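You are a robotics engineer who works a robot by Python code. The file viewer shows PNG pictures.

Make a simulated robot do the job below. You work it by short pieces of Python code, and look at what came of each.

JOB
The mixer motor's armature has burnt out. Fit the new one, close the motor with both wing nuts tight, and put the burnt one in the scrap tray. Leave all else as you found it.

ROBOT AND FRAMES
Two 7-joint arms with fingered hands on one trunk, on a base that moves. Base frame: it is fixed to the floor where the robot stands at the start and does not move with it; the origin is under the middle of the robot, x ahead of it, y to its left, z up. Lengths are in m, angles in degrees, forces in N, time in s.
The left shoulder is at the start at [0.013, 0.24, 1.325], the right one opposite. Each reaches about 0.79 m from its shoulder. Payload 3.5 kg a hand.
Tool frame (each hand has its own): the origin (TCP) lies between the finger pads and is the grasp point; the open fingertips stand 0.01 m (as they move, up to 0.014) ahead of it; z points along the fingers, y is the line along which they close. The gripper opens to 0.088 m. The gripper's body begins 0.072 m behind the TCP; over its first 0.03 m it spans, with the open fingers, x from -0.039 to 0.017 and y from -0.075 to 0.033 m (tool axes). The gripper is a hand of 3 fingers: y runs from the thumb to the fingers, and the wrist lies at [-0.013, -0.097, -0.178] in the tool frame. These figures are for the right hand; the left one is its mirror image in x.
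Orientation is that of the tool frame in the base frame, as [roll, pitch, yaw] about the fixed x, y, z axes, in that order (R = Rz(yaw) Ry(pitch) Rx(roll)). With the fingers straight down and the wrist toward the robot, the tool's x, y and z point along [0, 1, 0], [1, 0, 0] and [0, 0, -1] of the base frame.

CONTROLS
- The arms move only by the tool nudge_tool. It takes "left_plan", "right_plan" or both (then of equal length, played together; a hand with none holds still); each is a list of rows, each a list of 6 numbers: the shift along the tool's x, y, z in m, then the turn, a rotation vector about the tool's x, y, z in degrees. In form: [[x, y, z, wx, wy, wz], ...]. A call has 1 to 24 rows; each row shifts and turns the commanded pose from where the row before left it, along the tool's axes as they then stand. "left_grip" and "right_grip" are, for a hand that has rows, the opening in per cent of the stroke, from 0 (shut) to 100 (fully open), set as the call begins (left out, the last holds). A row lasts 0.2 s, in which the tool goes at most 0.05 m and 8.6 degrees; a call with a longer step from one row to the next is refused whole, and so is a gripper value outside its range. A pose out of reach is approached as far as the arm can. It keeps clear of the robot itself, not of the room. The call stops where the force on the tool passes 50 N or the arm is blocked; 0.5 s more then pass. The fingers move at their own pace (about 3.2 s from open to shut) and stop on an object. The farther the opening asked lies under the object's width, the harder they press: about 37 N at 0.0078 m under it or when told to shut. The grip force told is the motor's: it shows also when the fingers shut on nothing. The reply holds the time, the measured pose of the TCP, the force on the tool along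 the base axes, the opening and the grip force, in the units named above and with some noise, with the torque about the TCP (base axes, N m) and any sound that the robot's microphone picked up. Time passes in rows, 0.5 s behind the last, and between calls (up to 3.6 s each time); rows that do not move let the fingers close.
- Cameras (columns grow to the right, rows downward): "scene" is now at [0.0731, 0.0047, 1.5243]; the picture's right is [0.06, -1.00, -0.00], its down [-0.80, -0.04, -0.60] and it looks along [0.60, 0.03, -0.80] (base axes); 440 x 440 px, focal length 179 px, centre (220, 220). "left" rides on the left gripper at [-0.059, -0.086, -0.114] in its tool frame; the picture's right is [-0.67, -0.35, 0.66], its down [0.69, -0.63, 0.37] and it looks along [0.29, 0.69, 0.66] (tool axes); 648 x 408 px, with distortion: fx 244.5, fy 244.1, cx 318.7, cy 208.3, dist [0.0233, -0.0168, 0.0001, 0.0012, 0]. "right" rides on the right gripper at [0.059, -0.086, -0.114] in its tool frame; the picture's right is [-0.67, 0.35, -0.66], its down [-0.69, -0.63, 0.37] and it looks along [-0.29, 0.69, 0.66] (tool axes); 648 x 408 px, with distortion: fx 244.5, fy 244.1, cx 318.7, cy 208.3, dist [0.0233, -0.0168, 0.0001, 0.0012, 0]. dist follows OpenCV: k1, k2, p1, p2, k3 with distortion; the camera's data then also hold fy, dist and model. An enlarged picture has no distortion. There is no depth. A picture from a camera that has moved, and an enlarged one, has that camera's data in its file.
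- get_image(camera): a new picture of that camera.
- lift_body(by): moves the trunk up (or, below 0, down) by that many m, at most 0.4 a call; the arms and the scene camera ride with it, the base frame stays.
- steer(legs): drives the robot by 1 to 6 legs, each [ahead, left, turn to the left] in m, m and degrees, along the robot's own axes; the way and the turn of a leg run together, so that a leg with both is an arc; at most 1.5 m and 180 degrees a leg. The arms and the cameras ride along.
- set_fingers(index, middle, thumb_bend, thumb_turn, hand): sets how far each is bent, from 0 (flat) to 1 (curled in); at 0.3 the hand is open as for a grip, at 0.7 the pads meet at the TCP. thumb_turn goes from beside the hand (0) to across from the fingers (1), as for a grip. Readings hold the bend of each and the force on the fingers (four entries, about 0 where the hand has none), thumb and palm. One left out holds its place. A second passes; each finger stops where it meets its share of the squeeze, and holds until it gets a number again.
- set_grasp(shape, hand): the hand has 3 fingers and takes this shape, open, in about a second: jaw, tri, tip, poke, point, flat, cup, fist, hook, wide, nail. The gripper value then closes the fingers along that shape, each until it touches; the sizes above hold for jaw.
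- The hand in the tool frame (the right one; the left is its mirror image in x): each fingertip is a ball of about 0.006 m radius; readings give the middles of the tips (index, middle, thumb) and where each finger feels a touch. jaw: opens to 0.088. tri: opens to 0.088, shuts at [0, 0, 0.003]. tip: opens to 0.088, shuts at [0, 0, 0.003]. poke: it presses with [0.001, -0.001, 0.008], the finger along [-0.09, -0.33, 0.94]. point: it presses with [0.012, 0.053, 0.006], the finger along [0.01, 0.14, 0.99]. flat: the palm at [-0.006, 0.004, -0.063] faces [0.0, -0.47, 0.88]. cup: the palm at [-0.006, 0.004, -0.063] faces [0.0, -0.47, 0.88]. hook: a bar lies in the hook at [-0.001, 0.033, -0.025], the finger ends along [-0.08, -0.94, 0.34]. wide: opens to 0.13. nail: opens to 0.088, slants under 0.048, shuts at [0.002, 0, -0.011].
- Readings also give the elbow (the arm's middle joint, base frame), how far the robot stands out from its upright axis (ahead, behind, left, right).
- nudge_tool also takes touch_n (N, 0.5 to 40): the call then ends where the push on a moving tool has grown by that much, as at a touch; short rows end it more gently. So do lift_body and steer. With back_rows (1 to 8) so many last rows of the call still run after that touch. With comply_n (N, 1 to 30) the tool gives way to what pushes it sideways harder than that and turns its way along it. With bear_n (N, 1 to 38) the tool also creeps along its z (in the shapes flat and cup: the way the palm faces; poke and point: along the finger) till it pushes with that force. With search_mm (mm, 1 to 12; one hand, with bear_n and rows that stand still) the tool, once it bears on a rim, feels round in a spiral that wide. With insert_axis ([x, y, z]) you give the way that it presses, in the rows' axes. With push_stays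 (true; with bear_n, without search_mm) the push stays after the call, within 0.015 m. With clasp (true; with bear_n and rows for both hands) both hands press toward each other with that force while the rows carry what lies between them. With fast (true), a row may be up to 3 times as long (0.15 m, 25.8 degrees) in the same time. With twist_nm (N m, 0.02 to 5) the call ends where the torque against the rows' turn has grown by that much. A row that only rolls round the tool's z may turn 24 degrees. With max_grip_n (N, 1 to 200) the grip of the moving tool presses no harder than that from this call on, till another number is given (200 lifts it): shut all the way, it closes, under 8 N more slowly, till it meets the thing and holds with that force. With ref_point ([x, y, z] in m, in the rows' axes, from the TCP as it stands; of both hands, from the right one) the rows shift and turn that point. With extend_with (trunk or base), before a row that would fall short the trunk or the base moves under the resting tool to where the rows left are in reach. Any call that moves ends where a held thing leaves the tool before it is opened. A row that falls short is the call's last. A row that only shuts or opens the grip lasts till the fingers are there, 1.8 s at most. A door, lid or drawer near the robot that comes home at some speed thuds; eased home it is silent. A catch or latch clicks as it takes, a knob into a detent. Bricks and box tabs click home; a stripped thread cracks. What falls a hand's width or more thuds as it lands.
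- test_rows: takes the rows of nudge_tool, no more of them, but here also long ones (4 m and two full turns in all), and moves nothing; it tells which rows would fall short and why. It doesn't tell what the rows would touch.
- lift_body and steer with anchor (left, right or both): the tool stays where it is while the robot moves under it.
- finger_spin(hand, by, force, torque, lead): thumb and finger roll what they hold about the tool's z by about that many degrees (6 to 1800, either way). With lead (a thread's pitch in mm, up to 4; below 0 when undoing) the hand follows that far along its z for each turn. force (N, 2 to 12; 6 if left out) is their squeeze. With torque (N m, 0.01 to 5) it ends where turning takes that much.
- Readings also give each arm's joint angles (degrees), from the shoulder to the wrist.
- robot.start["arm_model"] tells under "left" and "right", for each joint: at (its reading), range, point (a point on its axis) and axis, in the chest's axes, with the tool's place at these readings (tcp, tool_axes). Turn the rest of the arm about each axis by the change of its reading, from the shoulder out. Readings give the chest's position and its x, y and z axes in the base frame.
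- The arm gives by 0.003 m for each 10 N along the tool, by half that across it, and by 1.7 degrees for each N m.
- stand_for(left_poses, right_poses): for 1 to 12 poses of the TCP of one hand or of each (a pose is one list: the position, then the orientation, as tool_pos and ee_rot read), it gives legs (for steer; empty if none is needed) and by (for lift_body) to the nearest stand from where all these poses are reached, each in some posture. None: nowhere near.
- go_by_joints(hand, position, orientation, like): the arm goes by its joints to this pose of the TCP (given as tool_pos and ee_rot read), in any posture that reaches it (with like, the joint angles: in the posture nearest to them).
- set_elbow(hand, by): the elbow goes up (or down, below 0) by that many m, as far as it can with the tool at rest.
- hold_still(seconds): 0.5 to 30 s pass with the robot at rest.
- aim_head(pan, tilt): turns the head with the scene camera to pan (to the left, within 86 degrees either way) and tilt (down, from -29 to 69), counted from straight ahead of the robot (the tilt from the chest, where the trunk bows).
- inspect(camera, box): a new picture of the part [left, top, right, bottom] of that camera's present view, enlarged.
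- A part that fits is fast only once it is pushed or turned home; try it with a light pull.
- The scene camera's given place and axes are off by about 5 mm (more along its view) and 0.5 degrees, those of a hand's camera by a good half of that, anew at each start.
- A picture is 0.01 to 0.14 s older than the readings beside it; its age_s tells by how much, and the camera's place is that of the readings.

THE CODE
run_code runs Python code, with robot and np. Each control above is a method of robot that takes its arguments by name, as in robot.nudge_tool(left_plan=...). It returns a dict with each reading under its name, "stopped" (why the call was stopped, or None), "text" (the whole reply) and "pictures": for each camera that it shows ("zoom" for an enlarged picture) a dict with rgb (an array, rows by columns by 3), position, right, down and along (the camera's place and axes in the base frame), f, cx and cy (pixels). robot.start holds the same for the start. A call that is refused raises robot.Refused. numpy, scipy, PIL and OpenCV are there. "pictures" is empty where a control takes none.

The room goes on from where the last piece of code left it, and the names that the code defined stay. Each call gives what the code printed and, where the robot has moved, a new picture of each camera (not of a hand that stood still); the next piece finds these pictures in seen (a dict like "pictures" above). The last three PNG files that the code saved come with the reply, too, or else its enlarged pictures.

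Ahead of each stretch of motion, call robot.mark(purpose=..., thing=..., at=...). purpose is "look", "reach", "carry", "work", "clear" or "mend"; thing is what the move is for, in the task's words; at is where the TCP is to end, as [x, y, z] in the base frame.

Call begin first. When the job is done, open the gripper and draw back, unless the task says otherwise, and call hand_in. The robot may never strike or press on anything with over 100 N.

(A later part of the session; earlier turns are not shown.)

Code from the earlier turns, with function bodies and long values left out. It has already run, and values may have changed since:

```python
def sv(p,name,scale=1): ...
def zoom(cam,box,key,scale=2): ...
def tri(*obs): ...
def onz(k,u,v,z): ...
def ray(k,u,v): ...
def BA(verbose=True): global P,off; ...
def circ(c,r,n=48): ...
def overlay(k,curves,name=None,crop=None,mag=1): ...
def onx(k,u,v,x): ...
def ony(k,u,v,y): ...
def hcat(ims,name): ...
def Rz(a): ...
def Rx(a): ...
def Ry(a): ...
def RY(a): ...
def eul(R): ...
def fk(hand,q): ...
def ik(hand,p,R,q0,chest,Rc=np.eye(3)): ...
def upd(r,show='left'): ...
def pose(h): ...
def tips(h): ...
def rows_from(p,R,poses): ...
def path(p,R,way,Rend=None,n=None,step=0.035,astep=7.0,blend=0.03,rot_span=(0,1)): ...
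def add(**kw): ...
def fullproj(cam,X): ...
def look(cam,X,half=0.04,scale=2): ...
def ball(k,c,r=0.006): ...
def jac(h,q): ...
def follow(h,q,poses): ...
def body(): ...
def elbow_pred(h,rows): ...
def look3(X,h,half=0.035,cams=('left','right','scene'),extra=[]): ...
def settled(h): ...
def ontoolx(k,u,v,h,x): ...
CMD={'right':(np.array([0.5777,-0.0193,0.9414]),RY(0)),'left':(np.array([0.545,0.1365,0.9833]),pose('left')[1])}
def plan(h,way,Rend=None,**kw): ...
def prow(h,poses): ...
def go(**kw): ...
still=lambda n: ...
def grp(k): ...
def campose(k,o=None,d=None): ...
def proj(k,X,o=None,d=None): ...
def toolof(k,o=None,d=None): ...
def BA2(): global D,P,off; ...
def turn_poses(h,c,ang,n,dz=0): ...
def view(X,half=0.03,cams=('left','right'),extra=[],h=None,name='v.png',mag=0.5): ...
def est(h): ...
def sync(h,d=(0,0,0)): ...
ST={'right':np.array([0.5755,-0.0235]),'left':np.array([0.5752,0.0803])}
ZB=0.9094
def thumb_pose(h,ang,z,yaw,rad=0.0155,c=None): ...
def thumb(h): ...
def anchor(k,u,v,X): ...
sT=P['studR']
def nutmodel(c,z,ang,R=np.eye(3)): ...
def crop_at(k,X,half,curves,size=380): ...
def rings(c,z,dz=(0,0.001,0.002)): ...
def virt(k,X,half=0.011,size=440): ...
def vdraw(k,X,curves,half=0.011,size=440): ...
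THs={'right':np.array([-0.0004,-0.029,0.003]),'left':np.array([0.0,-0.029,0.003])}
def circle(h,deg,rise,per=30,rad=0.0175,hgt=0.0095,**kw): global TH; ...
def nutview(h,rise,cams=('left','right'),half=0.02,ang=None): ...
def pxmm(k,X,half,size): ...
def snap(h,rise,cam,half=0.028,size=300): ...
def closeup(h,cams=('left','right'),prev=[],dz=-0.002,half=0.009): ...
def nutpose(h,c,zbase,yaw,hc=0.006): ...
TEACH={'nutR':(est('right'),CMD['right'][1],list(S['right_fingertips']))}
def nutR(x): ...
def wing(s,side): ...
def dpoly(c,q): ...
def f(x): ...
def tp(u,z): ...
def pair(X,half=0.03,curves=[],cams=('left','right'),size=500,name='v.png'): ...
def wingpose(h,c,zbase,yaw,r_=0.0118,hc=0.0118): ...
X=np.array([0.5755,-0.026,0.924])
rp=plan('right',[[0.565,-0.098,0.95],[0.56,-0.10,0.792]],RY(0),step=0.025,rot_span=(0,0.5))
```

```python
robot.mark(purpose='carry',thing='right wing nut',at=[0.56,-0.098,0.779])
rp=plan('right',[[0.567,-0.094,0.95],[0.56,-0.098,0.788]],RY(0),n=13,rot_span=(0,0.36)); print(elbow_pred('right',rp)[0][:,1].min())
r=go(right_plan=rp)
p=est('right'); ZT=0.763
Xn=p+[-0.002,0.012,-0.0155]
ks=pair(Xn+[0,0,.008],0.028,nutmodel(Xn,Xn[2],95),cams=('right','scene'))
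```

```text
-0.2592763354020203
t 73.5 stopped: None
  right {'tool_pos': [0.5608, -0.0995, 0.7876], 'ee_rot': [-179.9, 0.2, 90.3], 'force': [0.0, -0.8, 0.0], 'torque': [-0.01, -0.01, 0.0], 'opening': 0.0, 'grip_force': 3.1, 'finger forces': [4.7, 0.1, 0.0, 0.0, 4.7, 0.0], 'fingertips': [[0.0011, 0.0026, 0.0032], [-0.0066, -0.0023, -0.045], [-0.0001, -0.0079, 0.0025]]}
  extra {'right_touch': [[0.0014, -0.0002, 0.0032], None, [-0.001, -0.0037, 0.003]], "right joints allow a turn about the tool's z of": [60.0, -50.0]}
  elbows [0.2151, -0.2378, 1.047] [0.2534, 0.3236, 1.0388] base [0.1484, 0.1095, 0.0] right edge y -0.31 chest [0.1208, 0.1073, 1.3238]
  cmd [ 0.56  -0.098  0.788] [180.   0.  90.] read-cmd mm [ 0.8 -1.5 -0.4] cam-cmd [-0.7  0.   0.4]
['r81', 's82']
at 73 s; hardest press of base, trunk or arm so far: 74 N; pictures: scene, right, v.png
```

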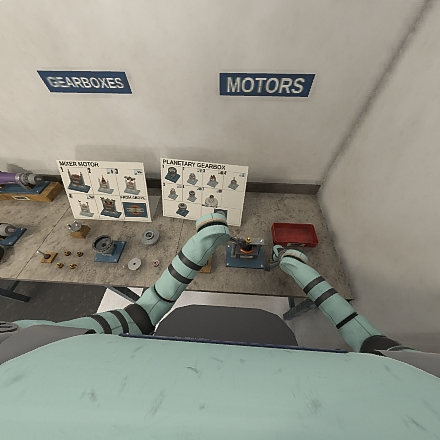

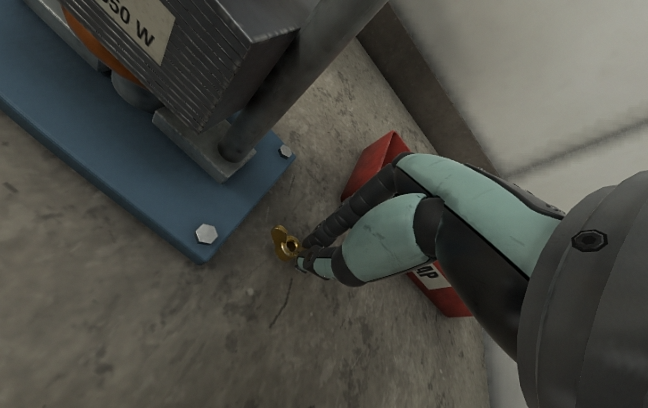

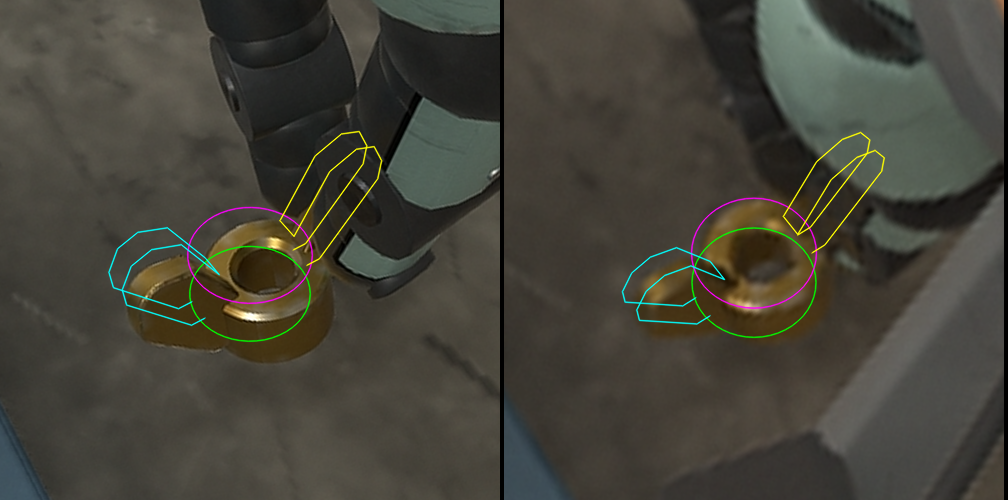

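```python
r=go(right_plan=[[0,0,d,0,0,0] for d in(0.003,0.003,0.002,0.0013)],touch_n=3)
Xn=np.array([0.558,-0.088,ZT]); im1=vdraw(pair(Xn+[0,0,.008],0.028,cams=('right',))[0],Xn+[0,0,.008],[],0.028,450)
TEACH['nutR_table']=(est('right'),CMD['right'][1])
robot.mark(purpose='clear',thing='right wing nut',at=[0.56,-0.098,0.779])
r=go(right_plan=still(2),right_grip=20)
im2=vdraw(pair(Xn+[0,0,.008],0.028,cams=('right',))[0],Xn+[0,0,.008],[],0.028,450); hcat([im1,im2],'v.png')
```

```text
t 74.6 stopped: None
  right {'tool_pos': [0.5608, -0.0983, 0.7808], 'ee_rot': [-179.9, 0.2, 90.4], 'force': [0.3, -0.1, 0.1], 'torque': [-0.04, 0.03, 0.05], 'opening': 0.0, 'grip_force': 3.2, 'finger forces': [4.7, 0.0, 0.0, 0.0, 4.6, 0.1], 'fingertips': [[0.0011, 0.0026, 0.0032], [-0.0066, -0.0023, -0.045], [-0.0001, -0.0079, 0.0025]]}
  extra {'right_touch': [[0.0016, 0.0001, 0.0026], None, [0.0002, -0.0026, 0.0026]], "right joints allow a turn about the tool's z of": [60.0, -40.0]}
  elbows [0.2213, -0.2345, 1.0474] [0.2554, 0.3221, 1.0371] base [0.1484, 0.1095, 0.0] right edge y -0.311 chest [0.1209, 0.1073, 1.3236]
  cmd [ 0.56   -0.098   0.7787] [180.   0.  90.] read-cmd mm [ 0.8 -0.3  2.1] cam-cmd [ 0.9 -0.4  0.6]
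['r83']
t 76.1 stopped: None
  right {'tool_pos': [0.5608, -0.0984, 0.7809], 'ee_rot': [-179.9, 0.2, 90.2], 'force': [0.2, 0.5, 0.0], 'torque': [-0.02, 0.02, -0.01], 'opening': 0.0169, 'grip_force': 0.0, 'finger forces': [0.0, 0.0, 0.0, 0.0, 0.0, 0.1], 'fingertips': [[0.0, 0.0148, 0.0039], [-0.0076, -0.0027, -0.0396], [0.0, -0.0162, 0.002]]}
  extra {'left_mean force': [-0.14, 0.03, 0.18], 'right_mean force': [0.04, -0.13, 0.07], "right joints allow a turn about the tool's z of": [60.0, -40.0]}
  elbows [0.2213, -0.2345, 1.0474] [0.2554, 0.3221, 1.0371] base [0.1484, 0.1095, 0.0] right edge y -0.311 chest [0.1209, 0.1073, 1.3236]
  cmd [ 0.56   -0.098   0.7787] [180.   0.  90.] read-cmd mm [ 0.8 -0.4  2.2] cam-cmd [ 0.9 -0.5  0.7]
['r84']
at 76 s; hardest press of base, trunk or arm so far: 74 N; pictures: scene, right, v.png
```

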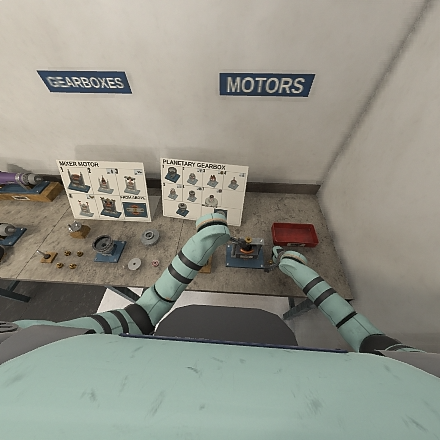

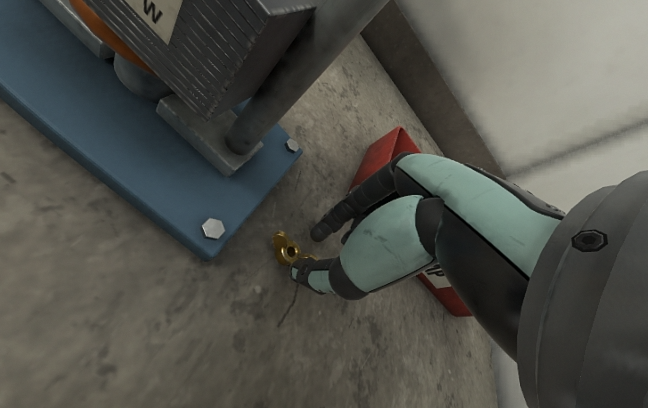

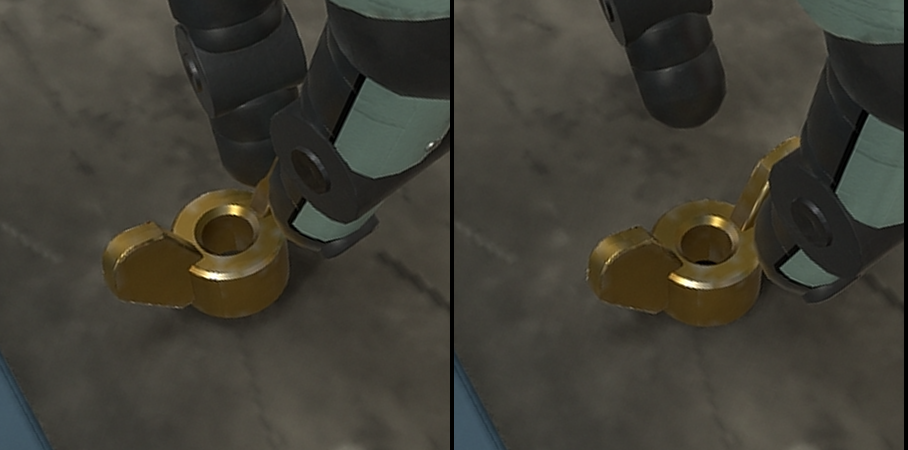

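```python
def onvirt(k,X,half,size,u,v):
    c,R=campose(k); d=np.array(X)-c; d/=np.linalg.norm(d); rt=np.cross(d,[0,0,1]); rt/=np.linalg.norm(rt); dn=np.cross(d,rt)
    return proj(k,np.array(X)+(u-size/2)/(size/2)*half*rt+(v-size/2)/(size/2)*half*dn)
NUT={'right':onz('r84',*onvirt('r84',Xn+[0,0,.008],.028,450,709-454,238),ZT+.0085)}; print(NUT)
p,R=wingpose('left',ST['left'],ZB,0)
robot.mark(purpose='reach',thing='left wing nut',at=[float(v) for v in p])
upd(robot.set_grasp(shape='tip',hand='left'),None)
sync('left'); sync('right')
rp=plan('right',[[0.56,-0.10,0.90],[0.55,-0.088,0.985]],RY(3),n=10); print(elbow_pred('right',rp)[0][:,1].min())
r=go(left_plan=plan('left',[[p[0],p[1],0.975],[p[0],p[1],0.943]],R,n=10),right_plan=rp,left_grip=20)
sL=P['studL']; XL=np.array([0.575,0.083,0.925])
ks=pair(XL,0.03,[circ(sL,.002)]+nutmodel(sL,ZB,90))
```

```text
{'right': array([ 0.554 , -0.09  ,  0.7715])}
-0.26010541233134643
t 80.0 stopped: None
  left {'tool_pos': [0.5761, 0.0929, 0.9444], 'ee_rot': [-179.8, 0.1, 90.0], 'force': [0.6, 0.5, -0.3], 'torque': [0.02, -0.01, 0.0], 'opening': 0.0157, 'grip_force': 0.1, 'finger forces': [0.1, 0.1, 0.0, 0.0, 0.0, 0.0], 'fingertips': [[0.0002, 0.014, 0.0033], [0.0074, -0.003, -0.0403], [0.0003, -0.0158, 0.0036]]}
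  right {'tool_pos': [0.5504, -0.0882, 0.984], 'ee_rot': [179.8, 0.0, 93.3], 'force': [0.5, 0.1, -0.7], 'torque': [-0.02, 0.01, -0.03], 'opening': 0.0169, 'grip_force': 0.2, 'finger forces': [0.0, 0.0, 0.1, 0.1, 0.0, 0.0], 'fingertips': [[0.0, 0.0148, 0.0039], [-0.0076, -0.0027, -0.0396], [0.0, -0.0162, 0.002]]}
  extra {"left joints allow a turn about the tool's z of": [160.0, -20.0], "right joints allow a turn about the tool's z of": [60.0, -300.0]}
  elbows [0.2334, -0.2564, 1.0555] [0.3091, 0.3309, 1.0608] base [0.1484, 0.1095, 0.0] right edge y -0.327 chest [0.1212, 0.1072, 1.324]
  cmd [ 0.55  -0.088  0.985] [180.   0.  93.] read-cmd mm [ 0.4 -0.2 -1. ] cam-cmd [ 0.6 -0.5 -0.2]
  cmd [0.5762 0.0921 0.943 ] [180.   0.  90.] read-cmd mm [-0.1  0.8  1.4] cam-cmd [-0.3  1.1  1.3]
['l85', 'r86']
at 80 s; hardest press of base, trunk or arm so far: 74 N; pictures: scene, right, left, v.png
```

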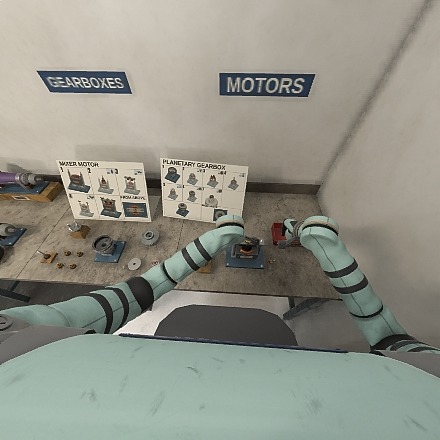

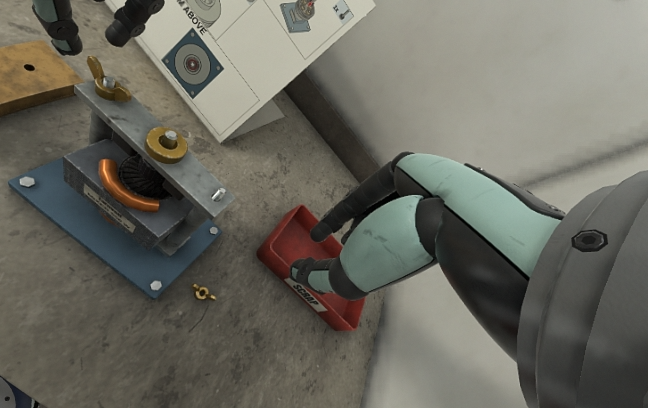

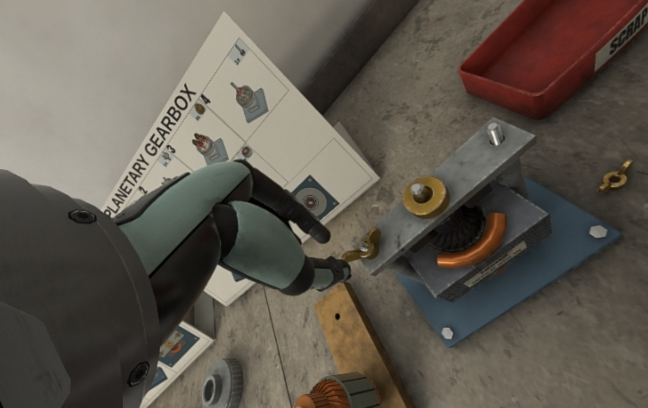

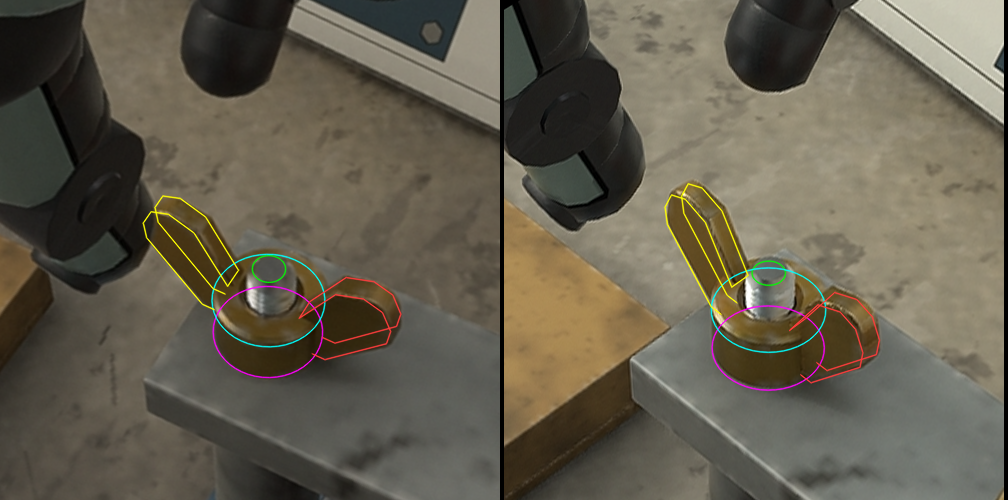

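```python
sync('left'); TH=THs['left']
p,R=thumb_pose('left',218,ZB+.0100,-6,0.015)
robot.mark(purpose='work',thing='left wing nut',at=[float(v) for v in p])
r=go(left_plan=plan('left',[p+[0,0,.018],p],R,n=7,blend=0.012),left_grip=50); thumb('left')
THs['left']=np.array([0.0003,-0.029,0.003]); sync('left')
r=circle('left',48,0,per=12,rad=0.0148,hgt=0.010,touch_n=8)
ks=nutview('left',0,ang=90)
```

```text
t 81.8 stopped: None
  left {'tool_pos': [0.5908, 0.0678, 0.9217], 'ee_rot': [-180.0, -0.1, 84.3], 'force': [-0.2, -0.6, 0.5], 'torque': [-0.01, -0.02, -0.01], 'opening': 0.0428, 'grip_force': 0.1, 'finger forces': [0.1, 0.0, 0.0, 0.0, 0.1, 0.1], 'fingertips': [[0.0002, 0.0277, 0.0024], [0.0074, -0.003, -0.0403], [0.0002, -0.0282, 0.0021]]}
  extra {"left joints allow a turn about the tool's z of": [130.0, -20.0]}
  elbows [0.2334, -0.2564, 1.0555] [0.3325, 0.3289, 1.0745] base [0.1484, 0.1095, 0.0] right edge y -0.327 chest [0.1214, 0.1072, 1.3237]
  cmd [0.5922 0.068  0.9224] [-180.    0.   84.] read-cmd mm [-1.4 -0.2 -0.7] cam-cmd [-0.3  0.1  0.3]
  thumb r 15.1 ang 218 height 10.7
t 83.1 None F [-2.3, 0.5, -0.2] fingers [0.0, 0.0, 0.0, 0.0, 2.1, 0.0] [-0.0009, -0.0314, 0.0012] [None, None, [0.0009, -0.026, 0.002]] err [-2.   1.   0.1] []
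  thumb r 16.0 ang 247 height 12.0
['l87', 'r88']
at 83 s; hardest press of base, trunk or arm so far: 74 N; pictures: scene, left, v.png
```

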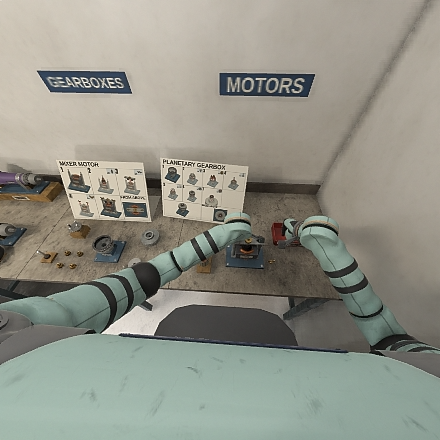

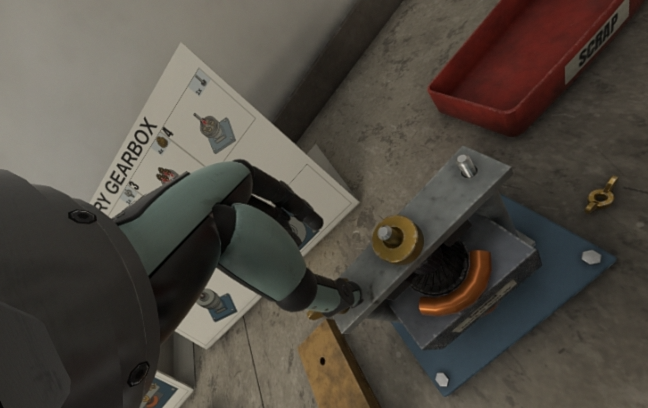

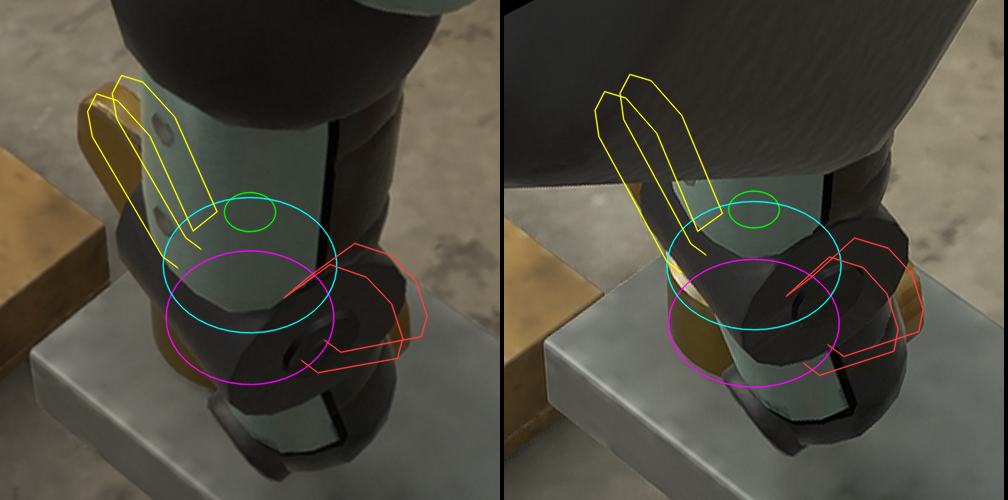

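```python
r=circle('left',24,0,per=12,rad=0.0148,hgt=0.0095,touch_n=8)
r=circle('left',48,0,per=16,rad=0.0148,hgt=0.0095,touch_n=8)
ks=nutview('left',0,ang=170)
```

```text
t 84.0 None F [-2.2, -0.6, 0.5] fingers [0.0, 0.1, 0.0, 0.1, 2.3, 0.0] [-0.0011, -0.0287, 0.0031] [None, None, [0.0024, -0.0257, 0.0025]] err [-0.5  0.3  0.5] []
  thumb r 15.9 ang 285 height 10.0
t 85.3 None F [-1.0, -1.6, 1.4] fingers [0.0, 0.1, 0.0, 0.0, 2.5, 0.0] [-0.0008, -0.0271, 0.0024] [None, None, [0.0037, -0.0293, -0.001]] err [-0.2 -0.4 -0.1] []
  thumb r 17.0 ang 332 height 10.2
['l89', 'r90']
at 85 s; hardest press of base, trunk or arm so far: 74 N; pictures: scene, left, v.png
```

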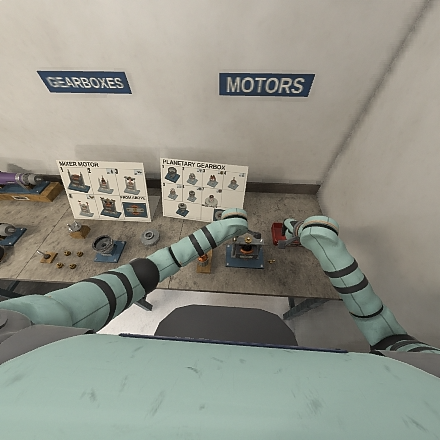

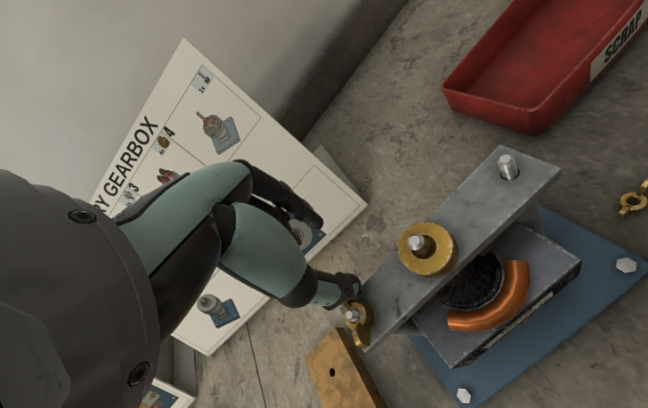

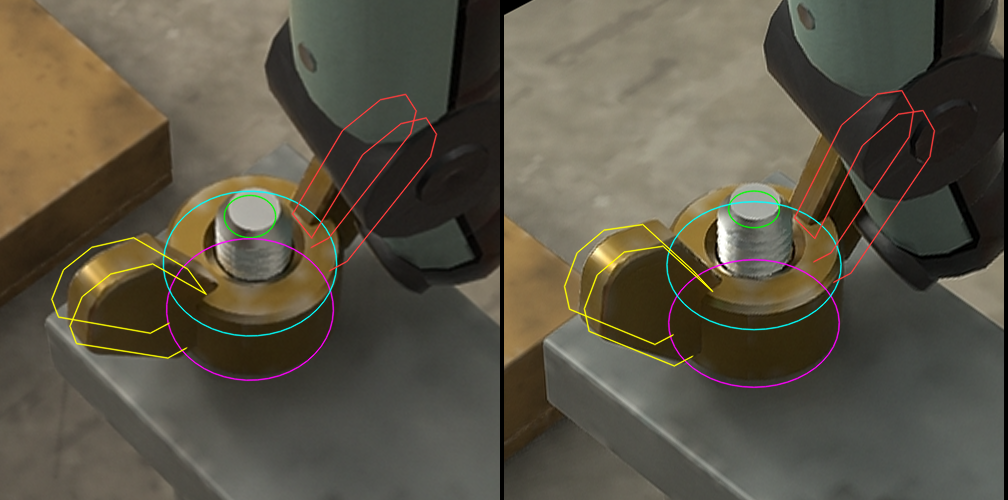

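```python
r=circle('left',540,0.0003,per=22.5,rad=0.0146,hgt=0.0095)
ks=closeup('left',prev=['l89','r90'],dz=-0.003,half=0.011)
```

```text
t 90.6 None F [0.0, -0.1, -0.5] fingers [0.0, 0.0, 0.0, 0.1, 0.0, 0.0] [0.0009, -0.0294, 0.0025] None err [0.2 0.5 0.5] []
  thumb r 15.2 ang 152 height 12.3
['l89', 'r90', 'l91', 'r92'] [9.8, 11.9, 10.6, 11.9]
at 91 s; hardest press of base, trunk or arm so far: 74 N; pictures: scene, left, v.png
```

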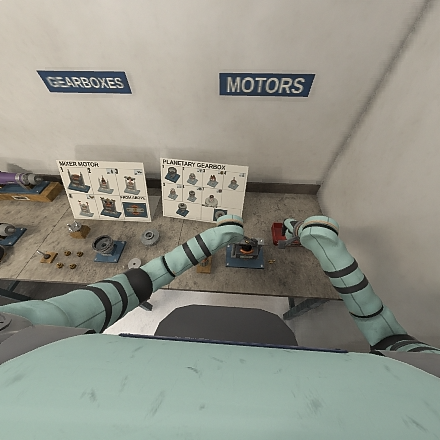

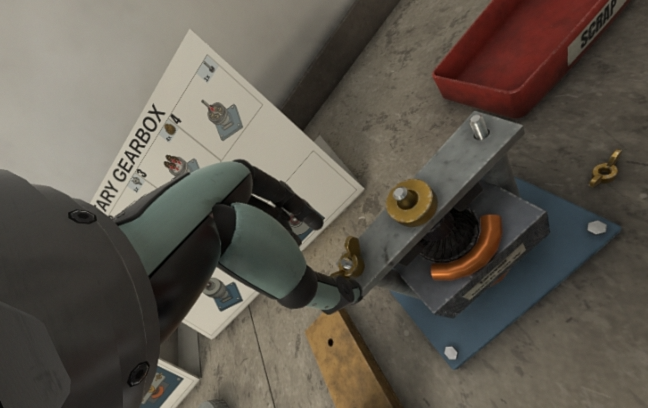

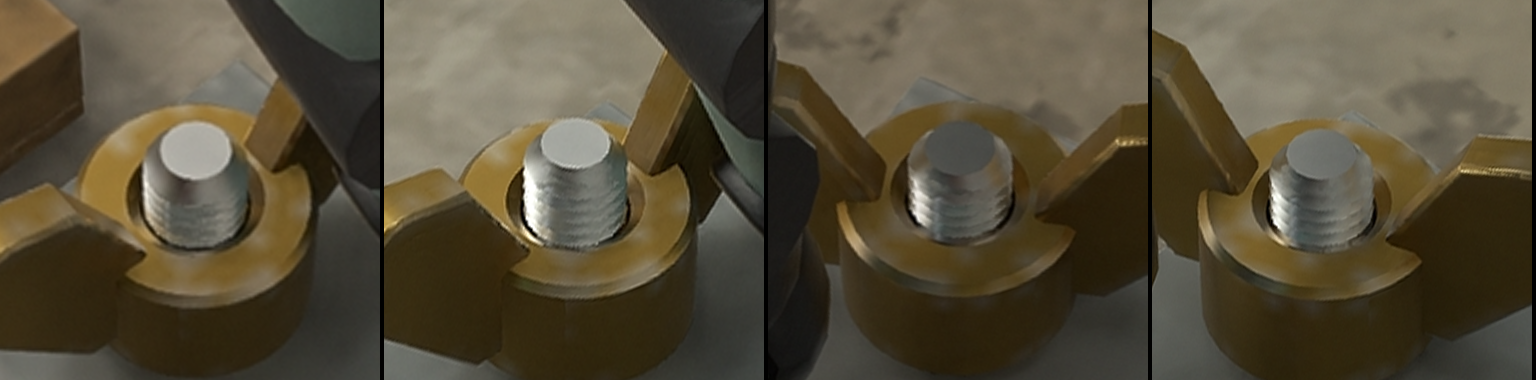

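```python
ims=[]
for deg,per in[(210,30),(45,22.5),(45,22.5),(45,22.5)]:
    r=circle('left',deg,0.001,per=per,rad=0.0165,hgt=0.009); ims.append(snap('left',0.001,'right',size=370)[0])
hcat(ims,'v.png')
```

```text
t 92.5 None F [0.2, -2.3, 0.1] fingers [0.0, 0.0, 0.0, 0.0, 2.8, 0.0] [-0.002, -0.0258, 0.0013] [None, None, [0.0031, -0.0316, -0.005]] err [-0.  -2.  -0.5] []
  thumb r 19.7 ang 351 height 11.8
t 94.2 None F [2.1, -2.1, 1.1] fingers [0.0, 0.0, 0.1, 0.1, 2.5, 0.0] [0.0003, -0.0283, 0.0022] [None, None, [0.0, -0.0364, -0.0038]] err [ 2.2 -0.6  0.7] []
  thumb r 18.0 ang 42 height 11.7
t 95.2 None F [1.7, 0.6, 0.4] fingers [0.0, 0.0, 0.1, 0.0, 1.8, 0.0] [0.0021, -0.0294, 0.0019] [None, None, [-0.0029, -0.0338, -0.0043]] err [ 1.7  0.6 -0.6] []
  thumb r 18.9 ang 90 height 10.7
t 96.0 None F [0.2, 1.5, 0.6] fingers [0.0, 0.0, 0.1, 0.0, 2.1, 0.0] [0.001, -0.03, 0.0024] [None, None, [-0.0046, -0.031, 0.0013]] err [ 0.3 -1.1  1. ] []
  thumb r 16.9 ang 142 height 11.8
at 96 s; hardest press of base, trunk or arm so far: 74 N; pictures: scene, left, v.png
```

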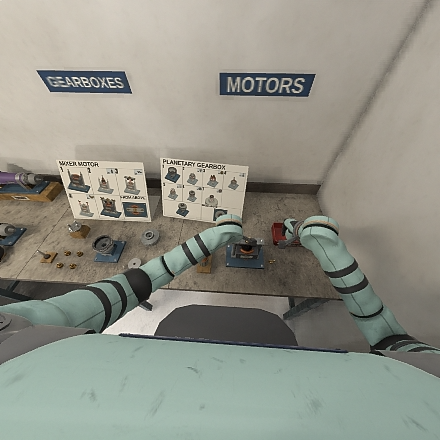

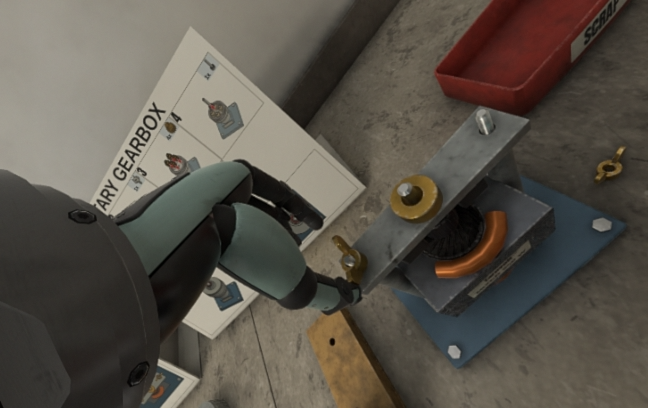

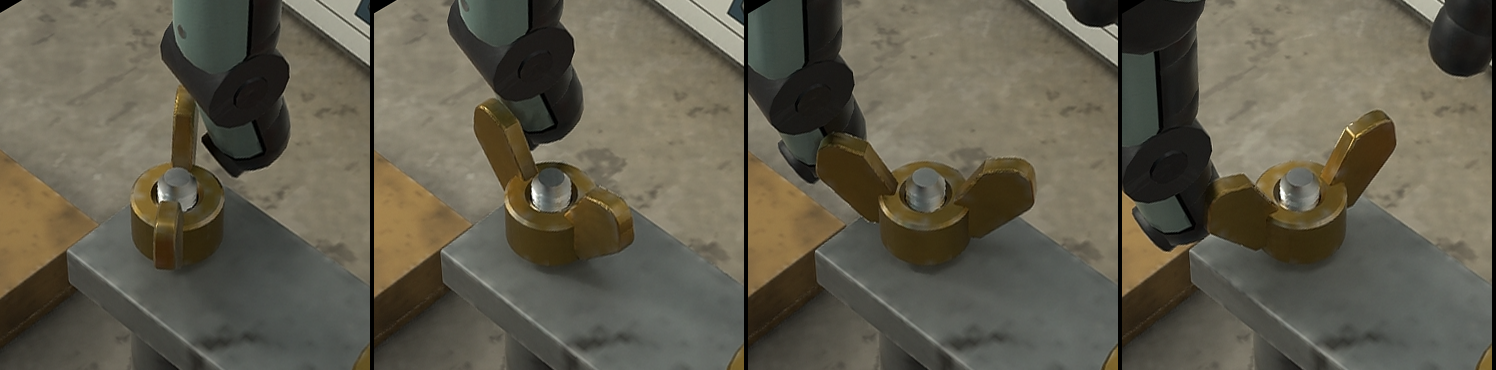

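```python
k0=closeup('left',cams=('right',),dz=-0.003,half=0.011)
r=circle('left',540,0.0018,per=22.5,rad=0.0167,hgt=0.0085)
ks=closeup('left',prev=['r92']+k0,dz=-0.003,half=0.011)
```

```text
['r97'] [11.9]
t 101.3 None F [-1.3, -1.4, 0.2] fingers [0.0, 0.0, 0.0, 0.1, 2.1, 0.0] [-0.0021, -0.0294, 0.0026] [None, None, [0.0029, -0.0275, 0.0024]] err [-1.9 -1.9  0.9] []
  thumb r 18.1 ang 305 height 13.2
['r92', 'r97', 'l98', 'r99'] [11.9, 11.9, 10.1, 11.9]
at 101 s; hardest press of base, trunk or arm so far: 74 N; pictures: scene, left, v.png
```

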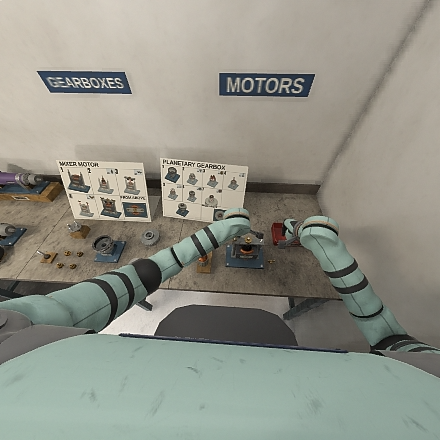

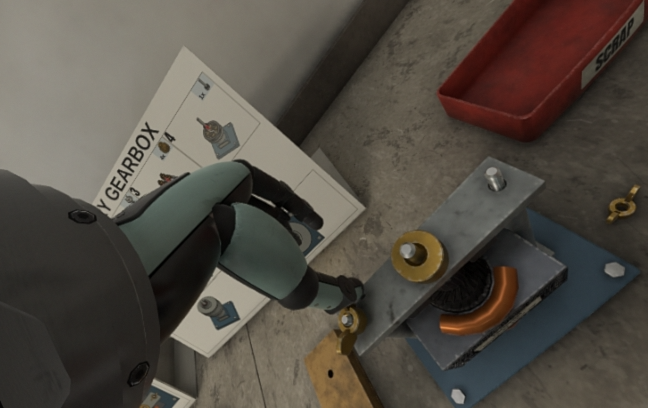

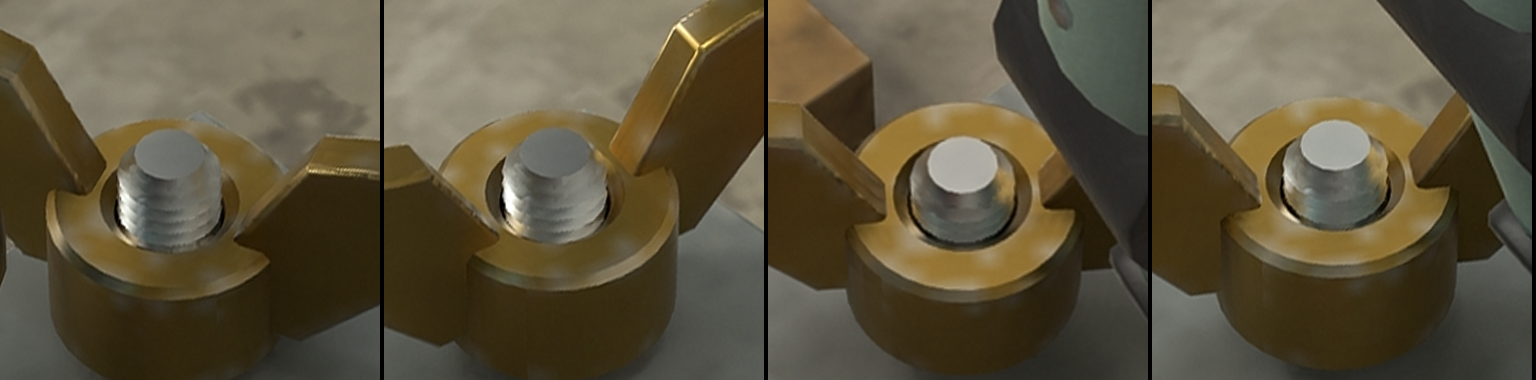

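```python
r=circle('left',360,0.0023,per=15,rad=0.016,hgt=0.0078)
ks=closeup('left',prev=['l98','r99'],dz=-0.002,half=0.009)
```

```text
t 106.5 None F [-2.6, -2.3, -0.7] fingers [0.0, 0.1, 0.1, 0.0, 2.4, 0.0] [-0.0023, -0.0313, 0.0028] [None, None, [0.0027, -0.0287, 0.0023]] err [ 0.1 -1.4  2.4] []
  thumb r 17.1 ang 305 height 13.8
['l98', 'r99', 'l100', 'r101'] [12.4, 14.6, 12.1, 14.6]
at 106 s; hardest press of base, trunk or arm so far: 74 N; pictures: scene, v.png
```

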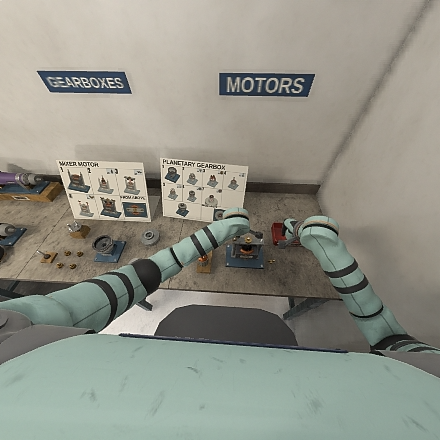

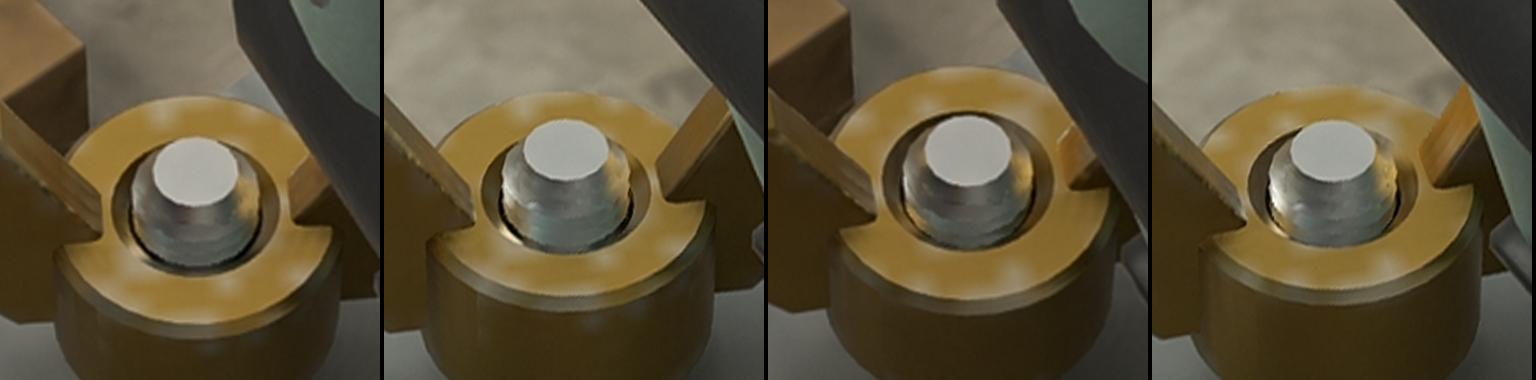

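```python
def circle(h,deg,rise,per=30,rad=0.0165,hgt=0.0095,bulge=0.0,at=90,**kw):
    global TH
    TH=THs[h]; p,R=CMD[h]; t=p+R@TH; d=t[:2]-ST[h]; a0=np.degrees(np.arctan2(d[1],d[0])); r0=np.linalg.norm(d); yaw=eul(R)[2]-90
    n=int(np.ceil(abs(deg)/per)); z0=ZB+rise+hgt; rf=lambda a: rad+bulge*max(0,np.cos(np.radians(a-at)))
    ps=[thumb_pose(h,a0+deg*i/n,z0+0.001*deg/360*i/n+(t[2]-z0)*max(0,1-i/2),yaw,rf(a0+deg*i/n)+(r0-rf(a0))*max(0,1-i/2)) for i in range(1,n+1)]
    r=go(**{h+'_plan':prow(h,ps)},show=False,**kw)
    print('t',r['time_s'],r['stopped'],'F',r[h+'_force'],'thumbF',r[h+'_finger forces'][4],r[h+'_fingertips'][2],(r.get(h+'_touch') or [0,0,0])[2],'err',((est(h)-CMD[h][0])*1000).round(1),[l for l in r['text'].split('\n') if 'sound' in l or 'heard' in l]); thumb(h); return r
CMD['left']=(CMD['left'][0]+[0,0,0.001],CMD['left'][1])
r=circle('left',210,0.0028,per=21,rad=0.016,hgt=0.0095,bulge=0.003,at=100)
ks=nutview('left',0.0034,ang=15)
```

```text
t 108.9 None F [0.3, 0.2, -0.5] thumbF 0.1 [-0.0006, -0.03, 0.002] 0 err [ 0.6 -1.4 -0.1] []
  thumb r 17.3 ang 178 height 13.8
['l102', 'r103']
at 109 s; hardest press of base, trunk or arm so far: 74 N; pictures: scene, left, v.png
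```

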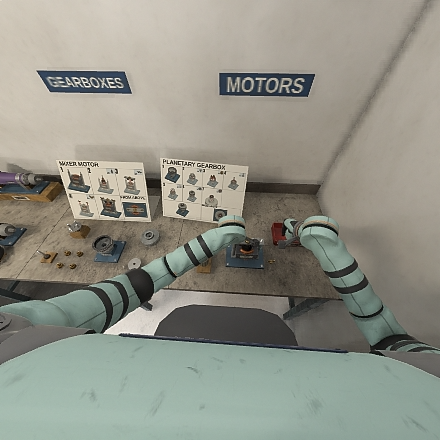

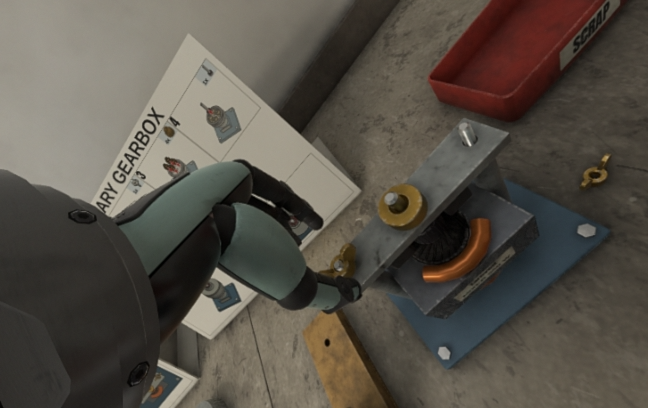

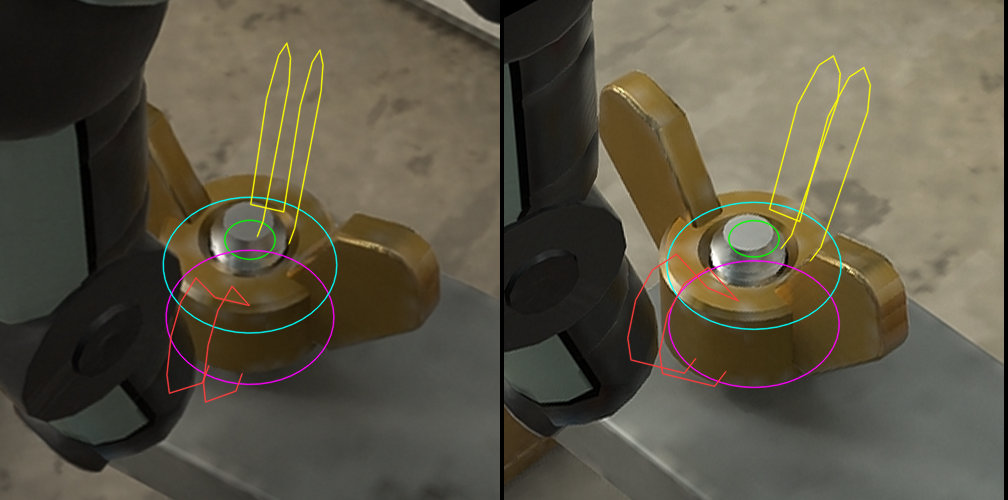

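```python
sync('left'); TH=THs['left']=np.array([0.0002,-0.0445,0.0022])
ps=[thumb_pose('left',a,ZB+.003+.0105,-6,0.0158) for a in np.linspace(184,236,6)]
ps=[(p-R@np.array([0,0.0150*max(0,1-i/5),0]),R) for i,(p,R) in enumerate(ps)]
r=go(left_plan=prow('left',ps),left_grip=86,show=False); print(r['left_fingertips']); thumb('left')
THs['left']=np.array(r['left_fingertips'][2]); sync('left')
r=circle('left',290,0.003,per=20,rad=0.0155,hgt=0.0105)
ks=nutview('left',0.0038,ang=15)
```

```text
[[-0.0004, 0.0439, 0.0028], [0.0074, -0.003, -0.0403], [0.0003, -0.0448, 0.0021]]
  thumb r 17.4 ang 237 height 14.6
t 114.0 None F [0.0, -0.4, 0.6] thumbF 0.0 [0.0003, -0.0448, 0.0021] 0 err [ 0.4  2.2 -0.1] []
  thumb r 15.7 ang 159 height 14.3
['l104', 'r105']
at 114 s; hardest press of base, trunk or arm so far: 74 N; pictures: scene, left, v.png
```

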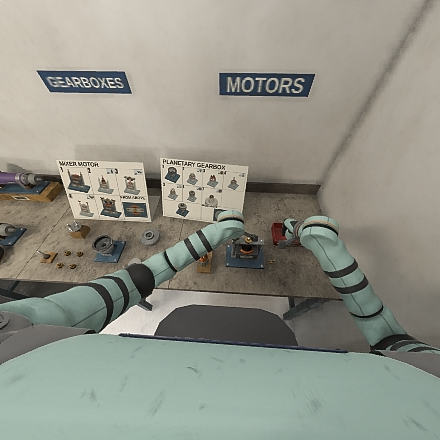

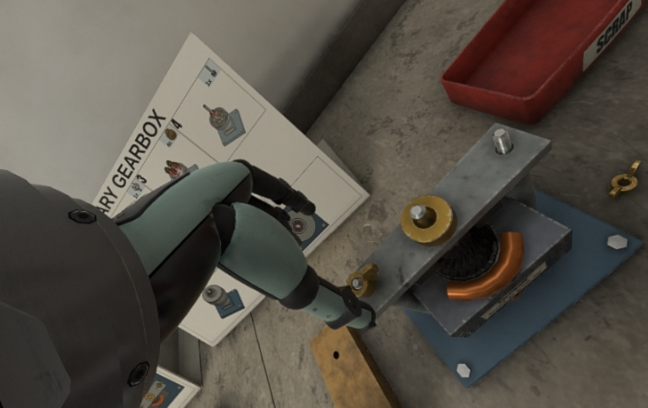

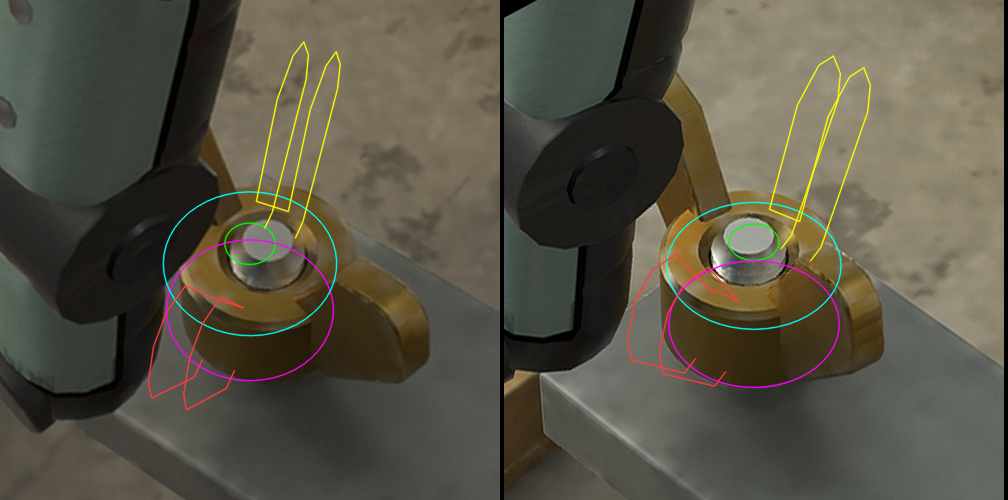

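```python
r=circle('left',215,0.0035,per=24,rad=0.0152,hgt=0.0105)
r=circle('left',50,0.0039,per=17,rad=0.0148,hgt=0.0105)
ks=nutview('left',0.004,ang=100)
```

```text
t 116.3 None F [1.8, -0.8, 0.4] thumbF 1.7 [0.0015, -0.0379, 0.0025] [0.003, -0.0439, 0.0014] err [ 0.1  1.5 -1.7] []
  thumb r 23.0 ang 23 height 12.9
t 118.9 None F [0.7, 0.1, -0.2] thumbF 0.0 [-0.0001, -0.0451, 0.0013] 0 err [-1.1  3.4 -1.1] []
  thumb r 17.4 ang 80 height 14.2
['l106', 'r107']
at 119 s; hardest press of base, trunk or arm so far: 74 N; pictures: scene, left, v.png
```

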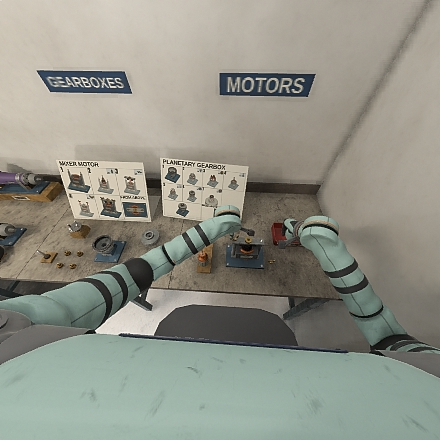

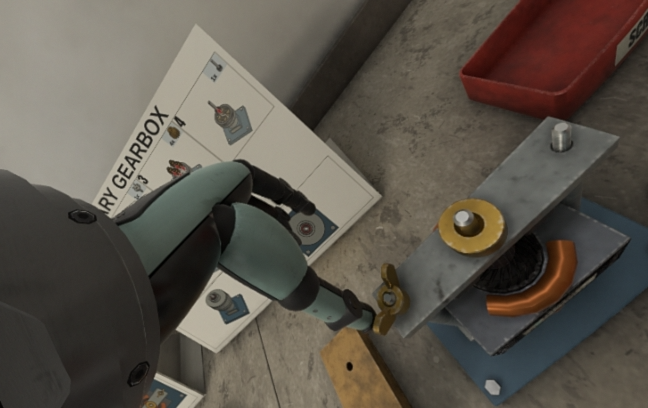

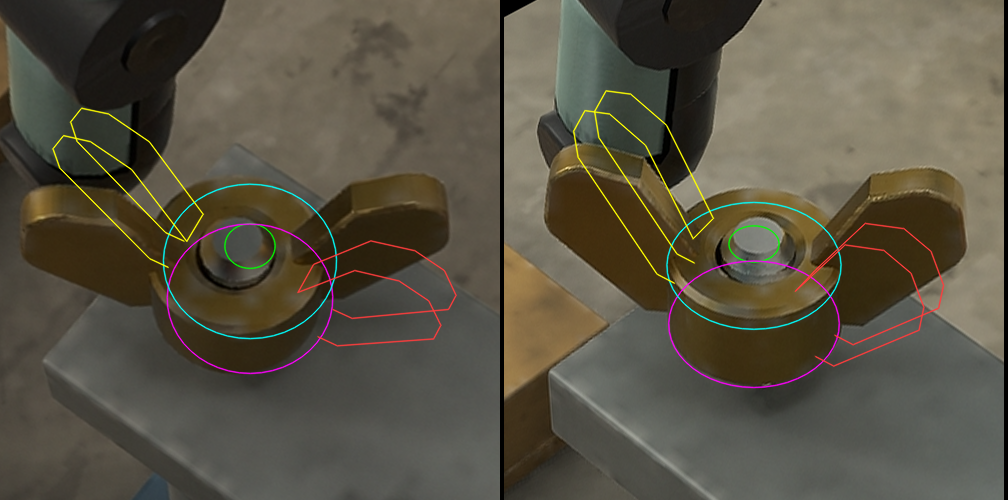

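```python
sync('left')
r=circle('left',145,0.004,per=18,rad=0.016,hgt=0.0105)
p,R=wingpose('left',ST['left'],ZB+.004,-14)
robot.mark(purpose='reach',thing='left wing nut',at=[float(v) for v in p])
sync('left'); p0=CMD['left'][0]
r=go(left_plan=plan('left',[p0+RY(-10)@[0.003,-0.02,0],p],R,n=5,blend=0.01)+still(3),left_grip=22)
XL=np.array([0.575,0.083,0.924])
ks=pair(XL,0.025,[circ(sL,.002)]+nutmodel(sL,ZB+.004,76))
```

```text
t 121.0 None F [0.1, 0.1, 0.2] thumbF 0.0 [-0.0001, -0.0451, 0.0013] 0 err [-0.  -1.6  0.4] []
  thumb r 17.6 ang 228 height 16.1
t 123.1 stopped: None
  left {'tool_pos': [0.5792, 0.0935, 0.9284], 'ee_rot': [179.9, -0.3, 76.3], 'force': [-0.4, -0.3, -0.2], 'torque': [0.0, -0.03, 0.01], 'opening': 0.0183, 'grip_force': 0.0, 'finger forces': [0.0, 0.0, 0.0, 0.0, 0.0, 0.1], 'fingertips': [[-0.0002, 0.0147, 0.004], [0.007, -0.0031, -0.0393], [-0.0005, -0.0154, 0.0019]]}
  extra {'left_mean force': [-0.37, -0.02, 0.06], 'right_mean force': [0.15, -0.06, -0.12], "left joints allow a turn about the tool's z of": [140.0, -30.0]}
  elbows [0.2318, -0.2545, 1.0566] [0.3299, 0.366, 1.0715] base [0.1484, 0.1095, 0.0] right edge y -0.326 chest [0.121, 0.1073, 1.3223]
  cmd [0.579  0.0915 0.9287] [180.   0.  76.] read-cmd mm [ 0.2  2.  -0.3] cam-cmd [0.  2.2 0.9]
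['l108', 'r109']
at 123 s; hardest press of base, trunk or arm so far: 74 N; pictures: scene, left, v.png
```

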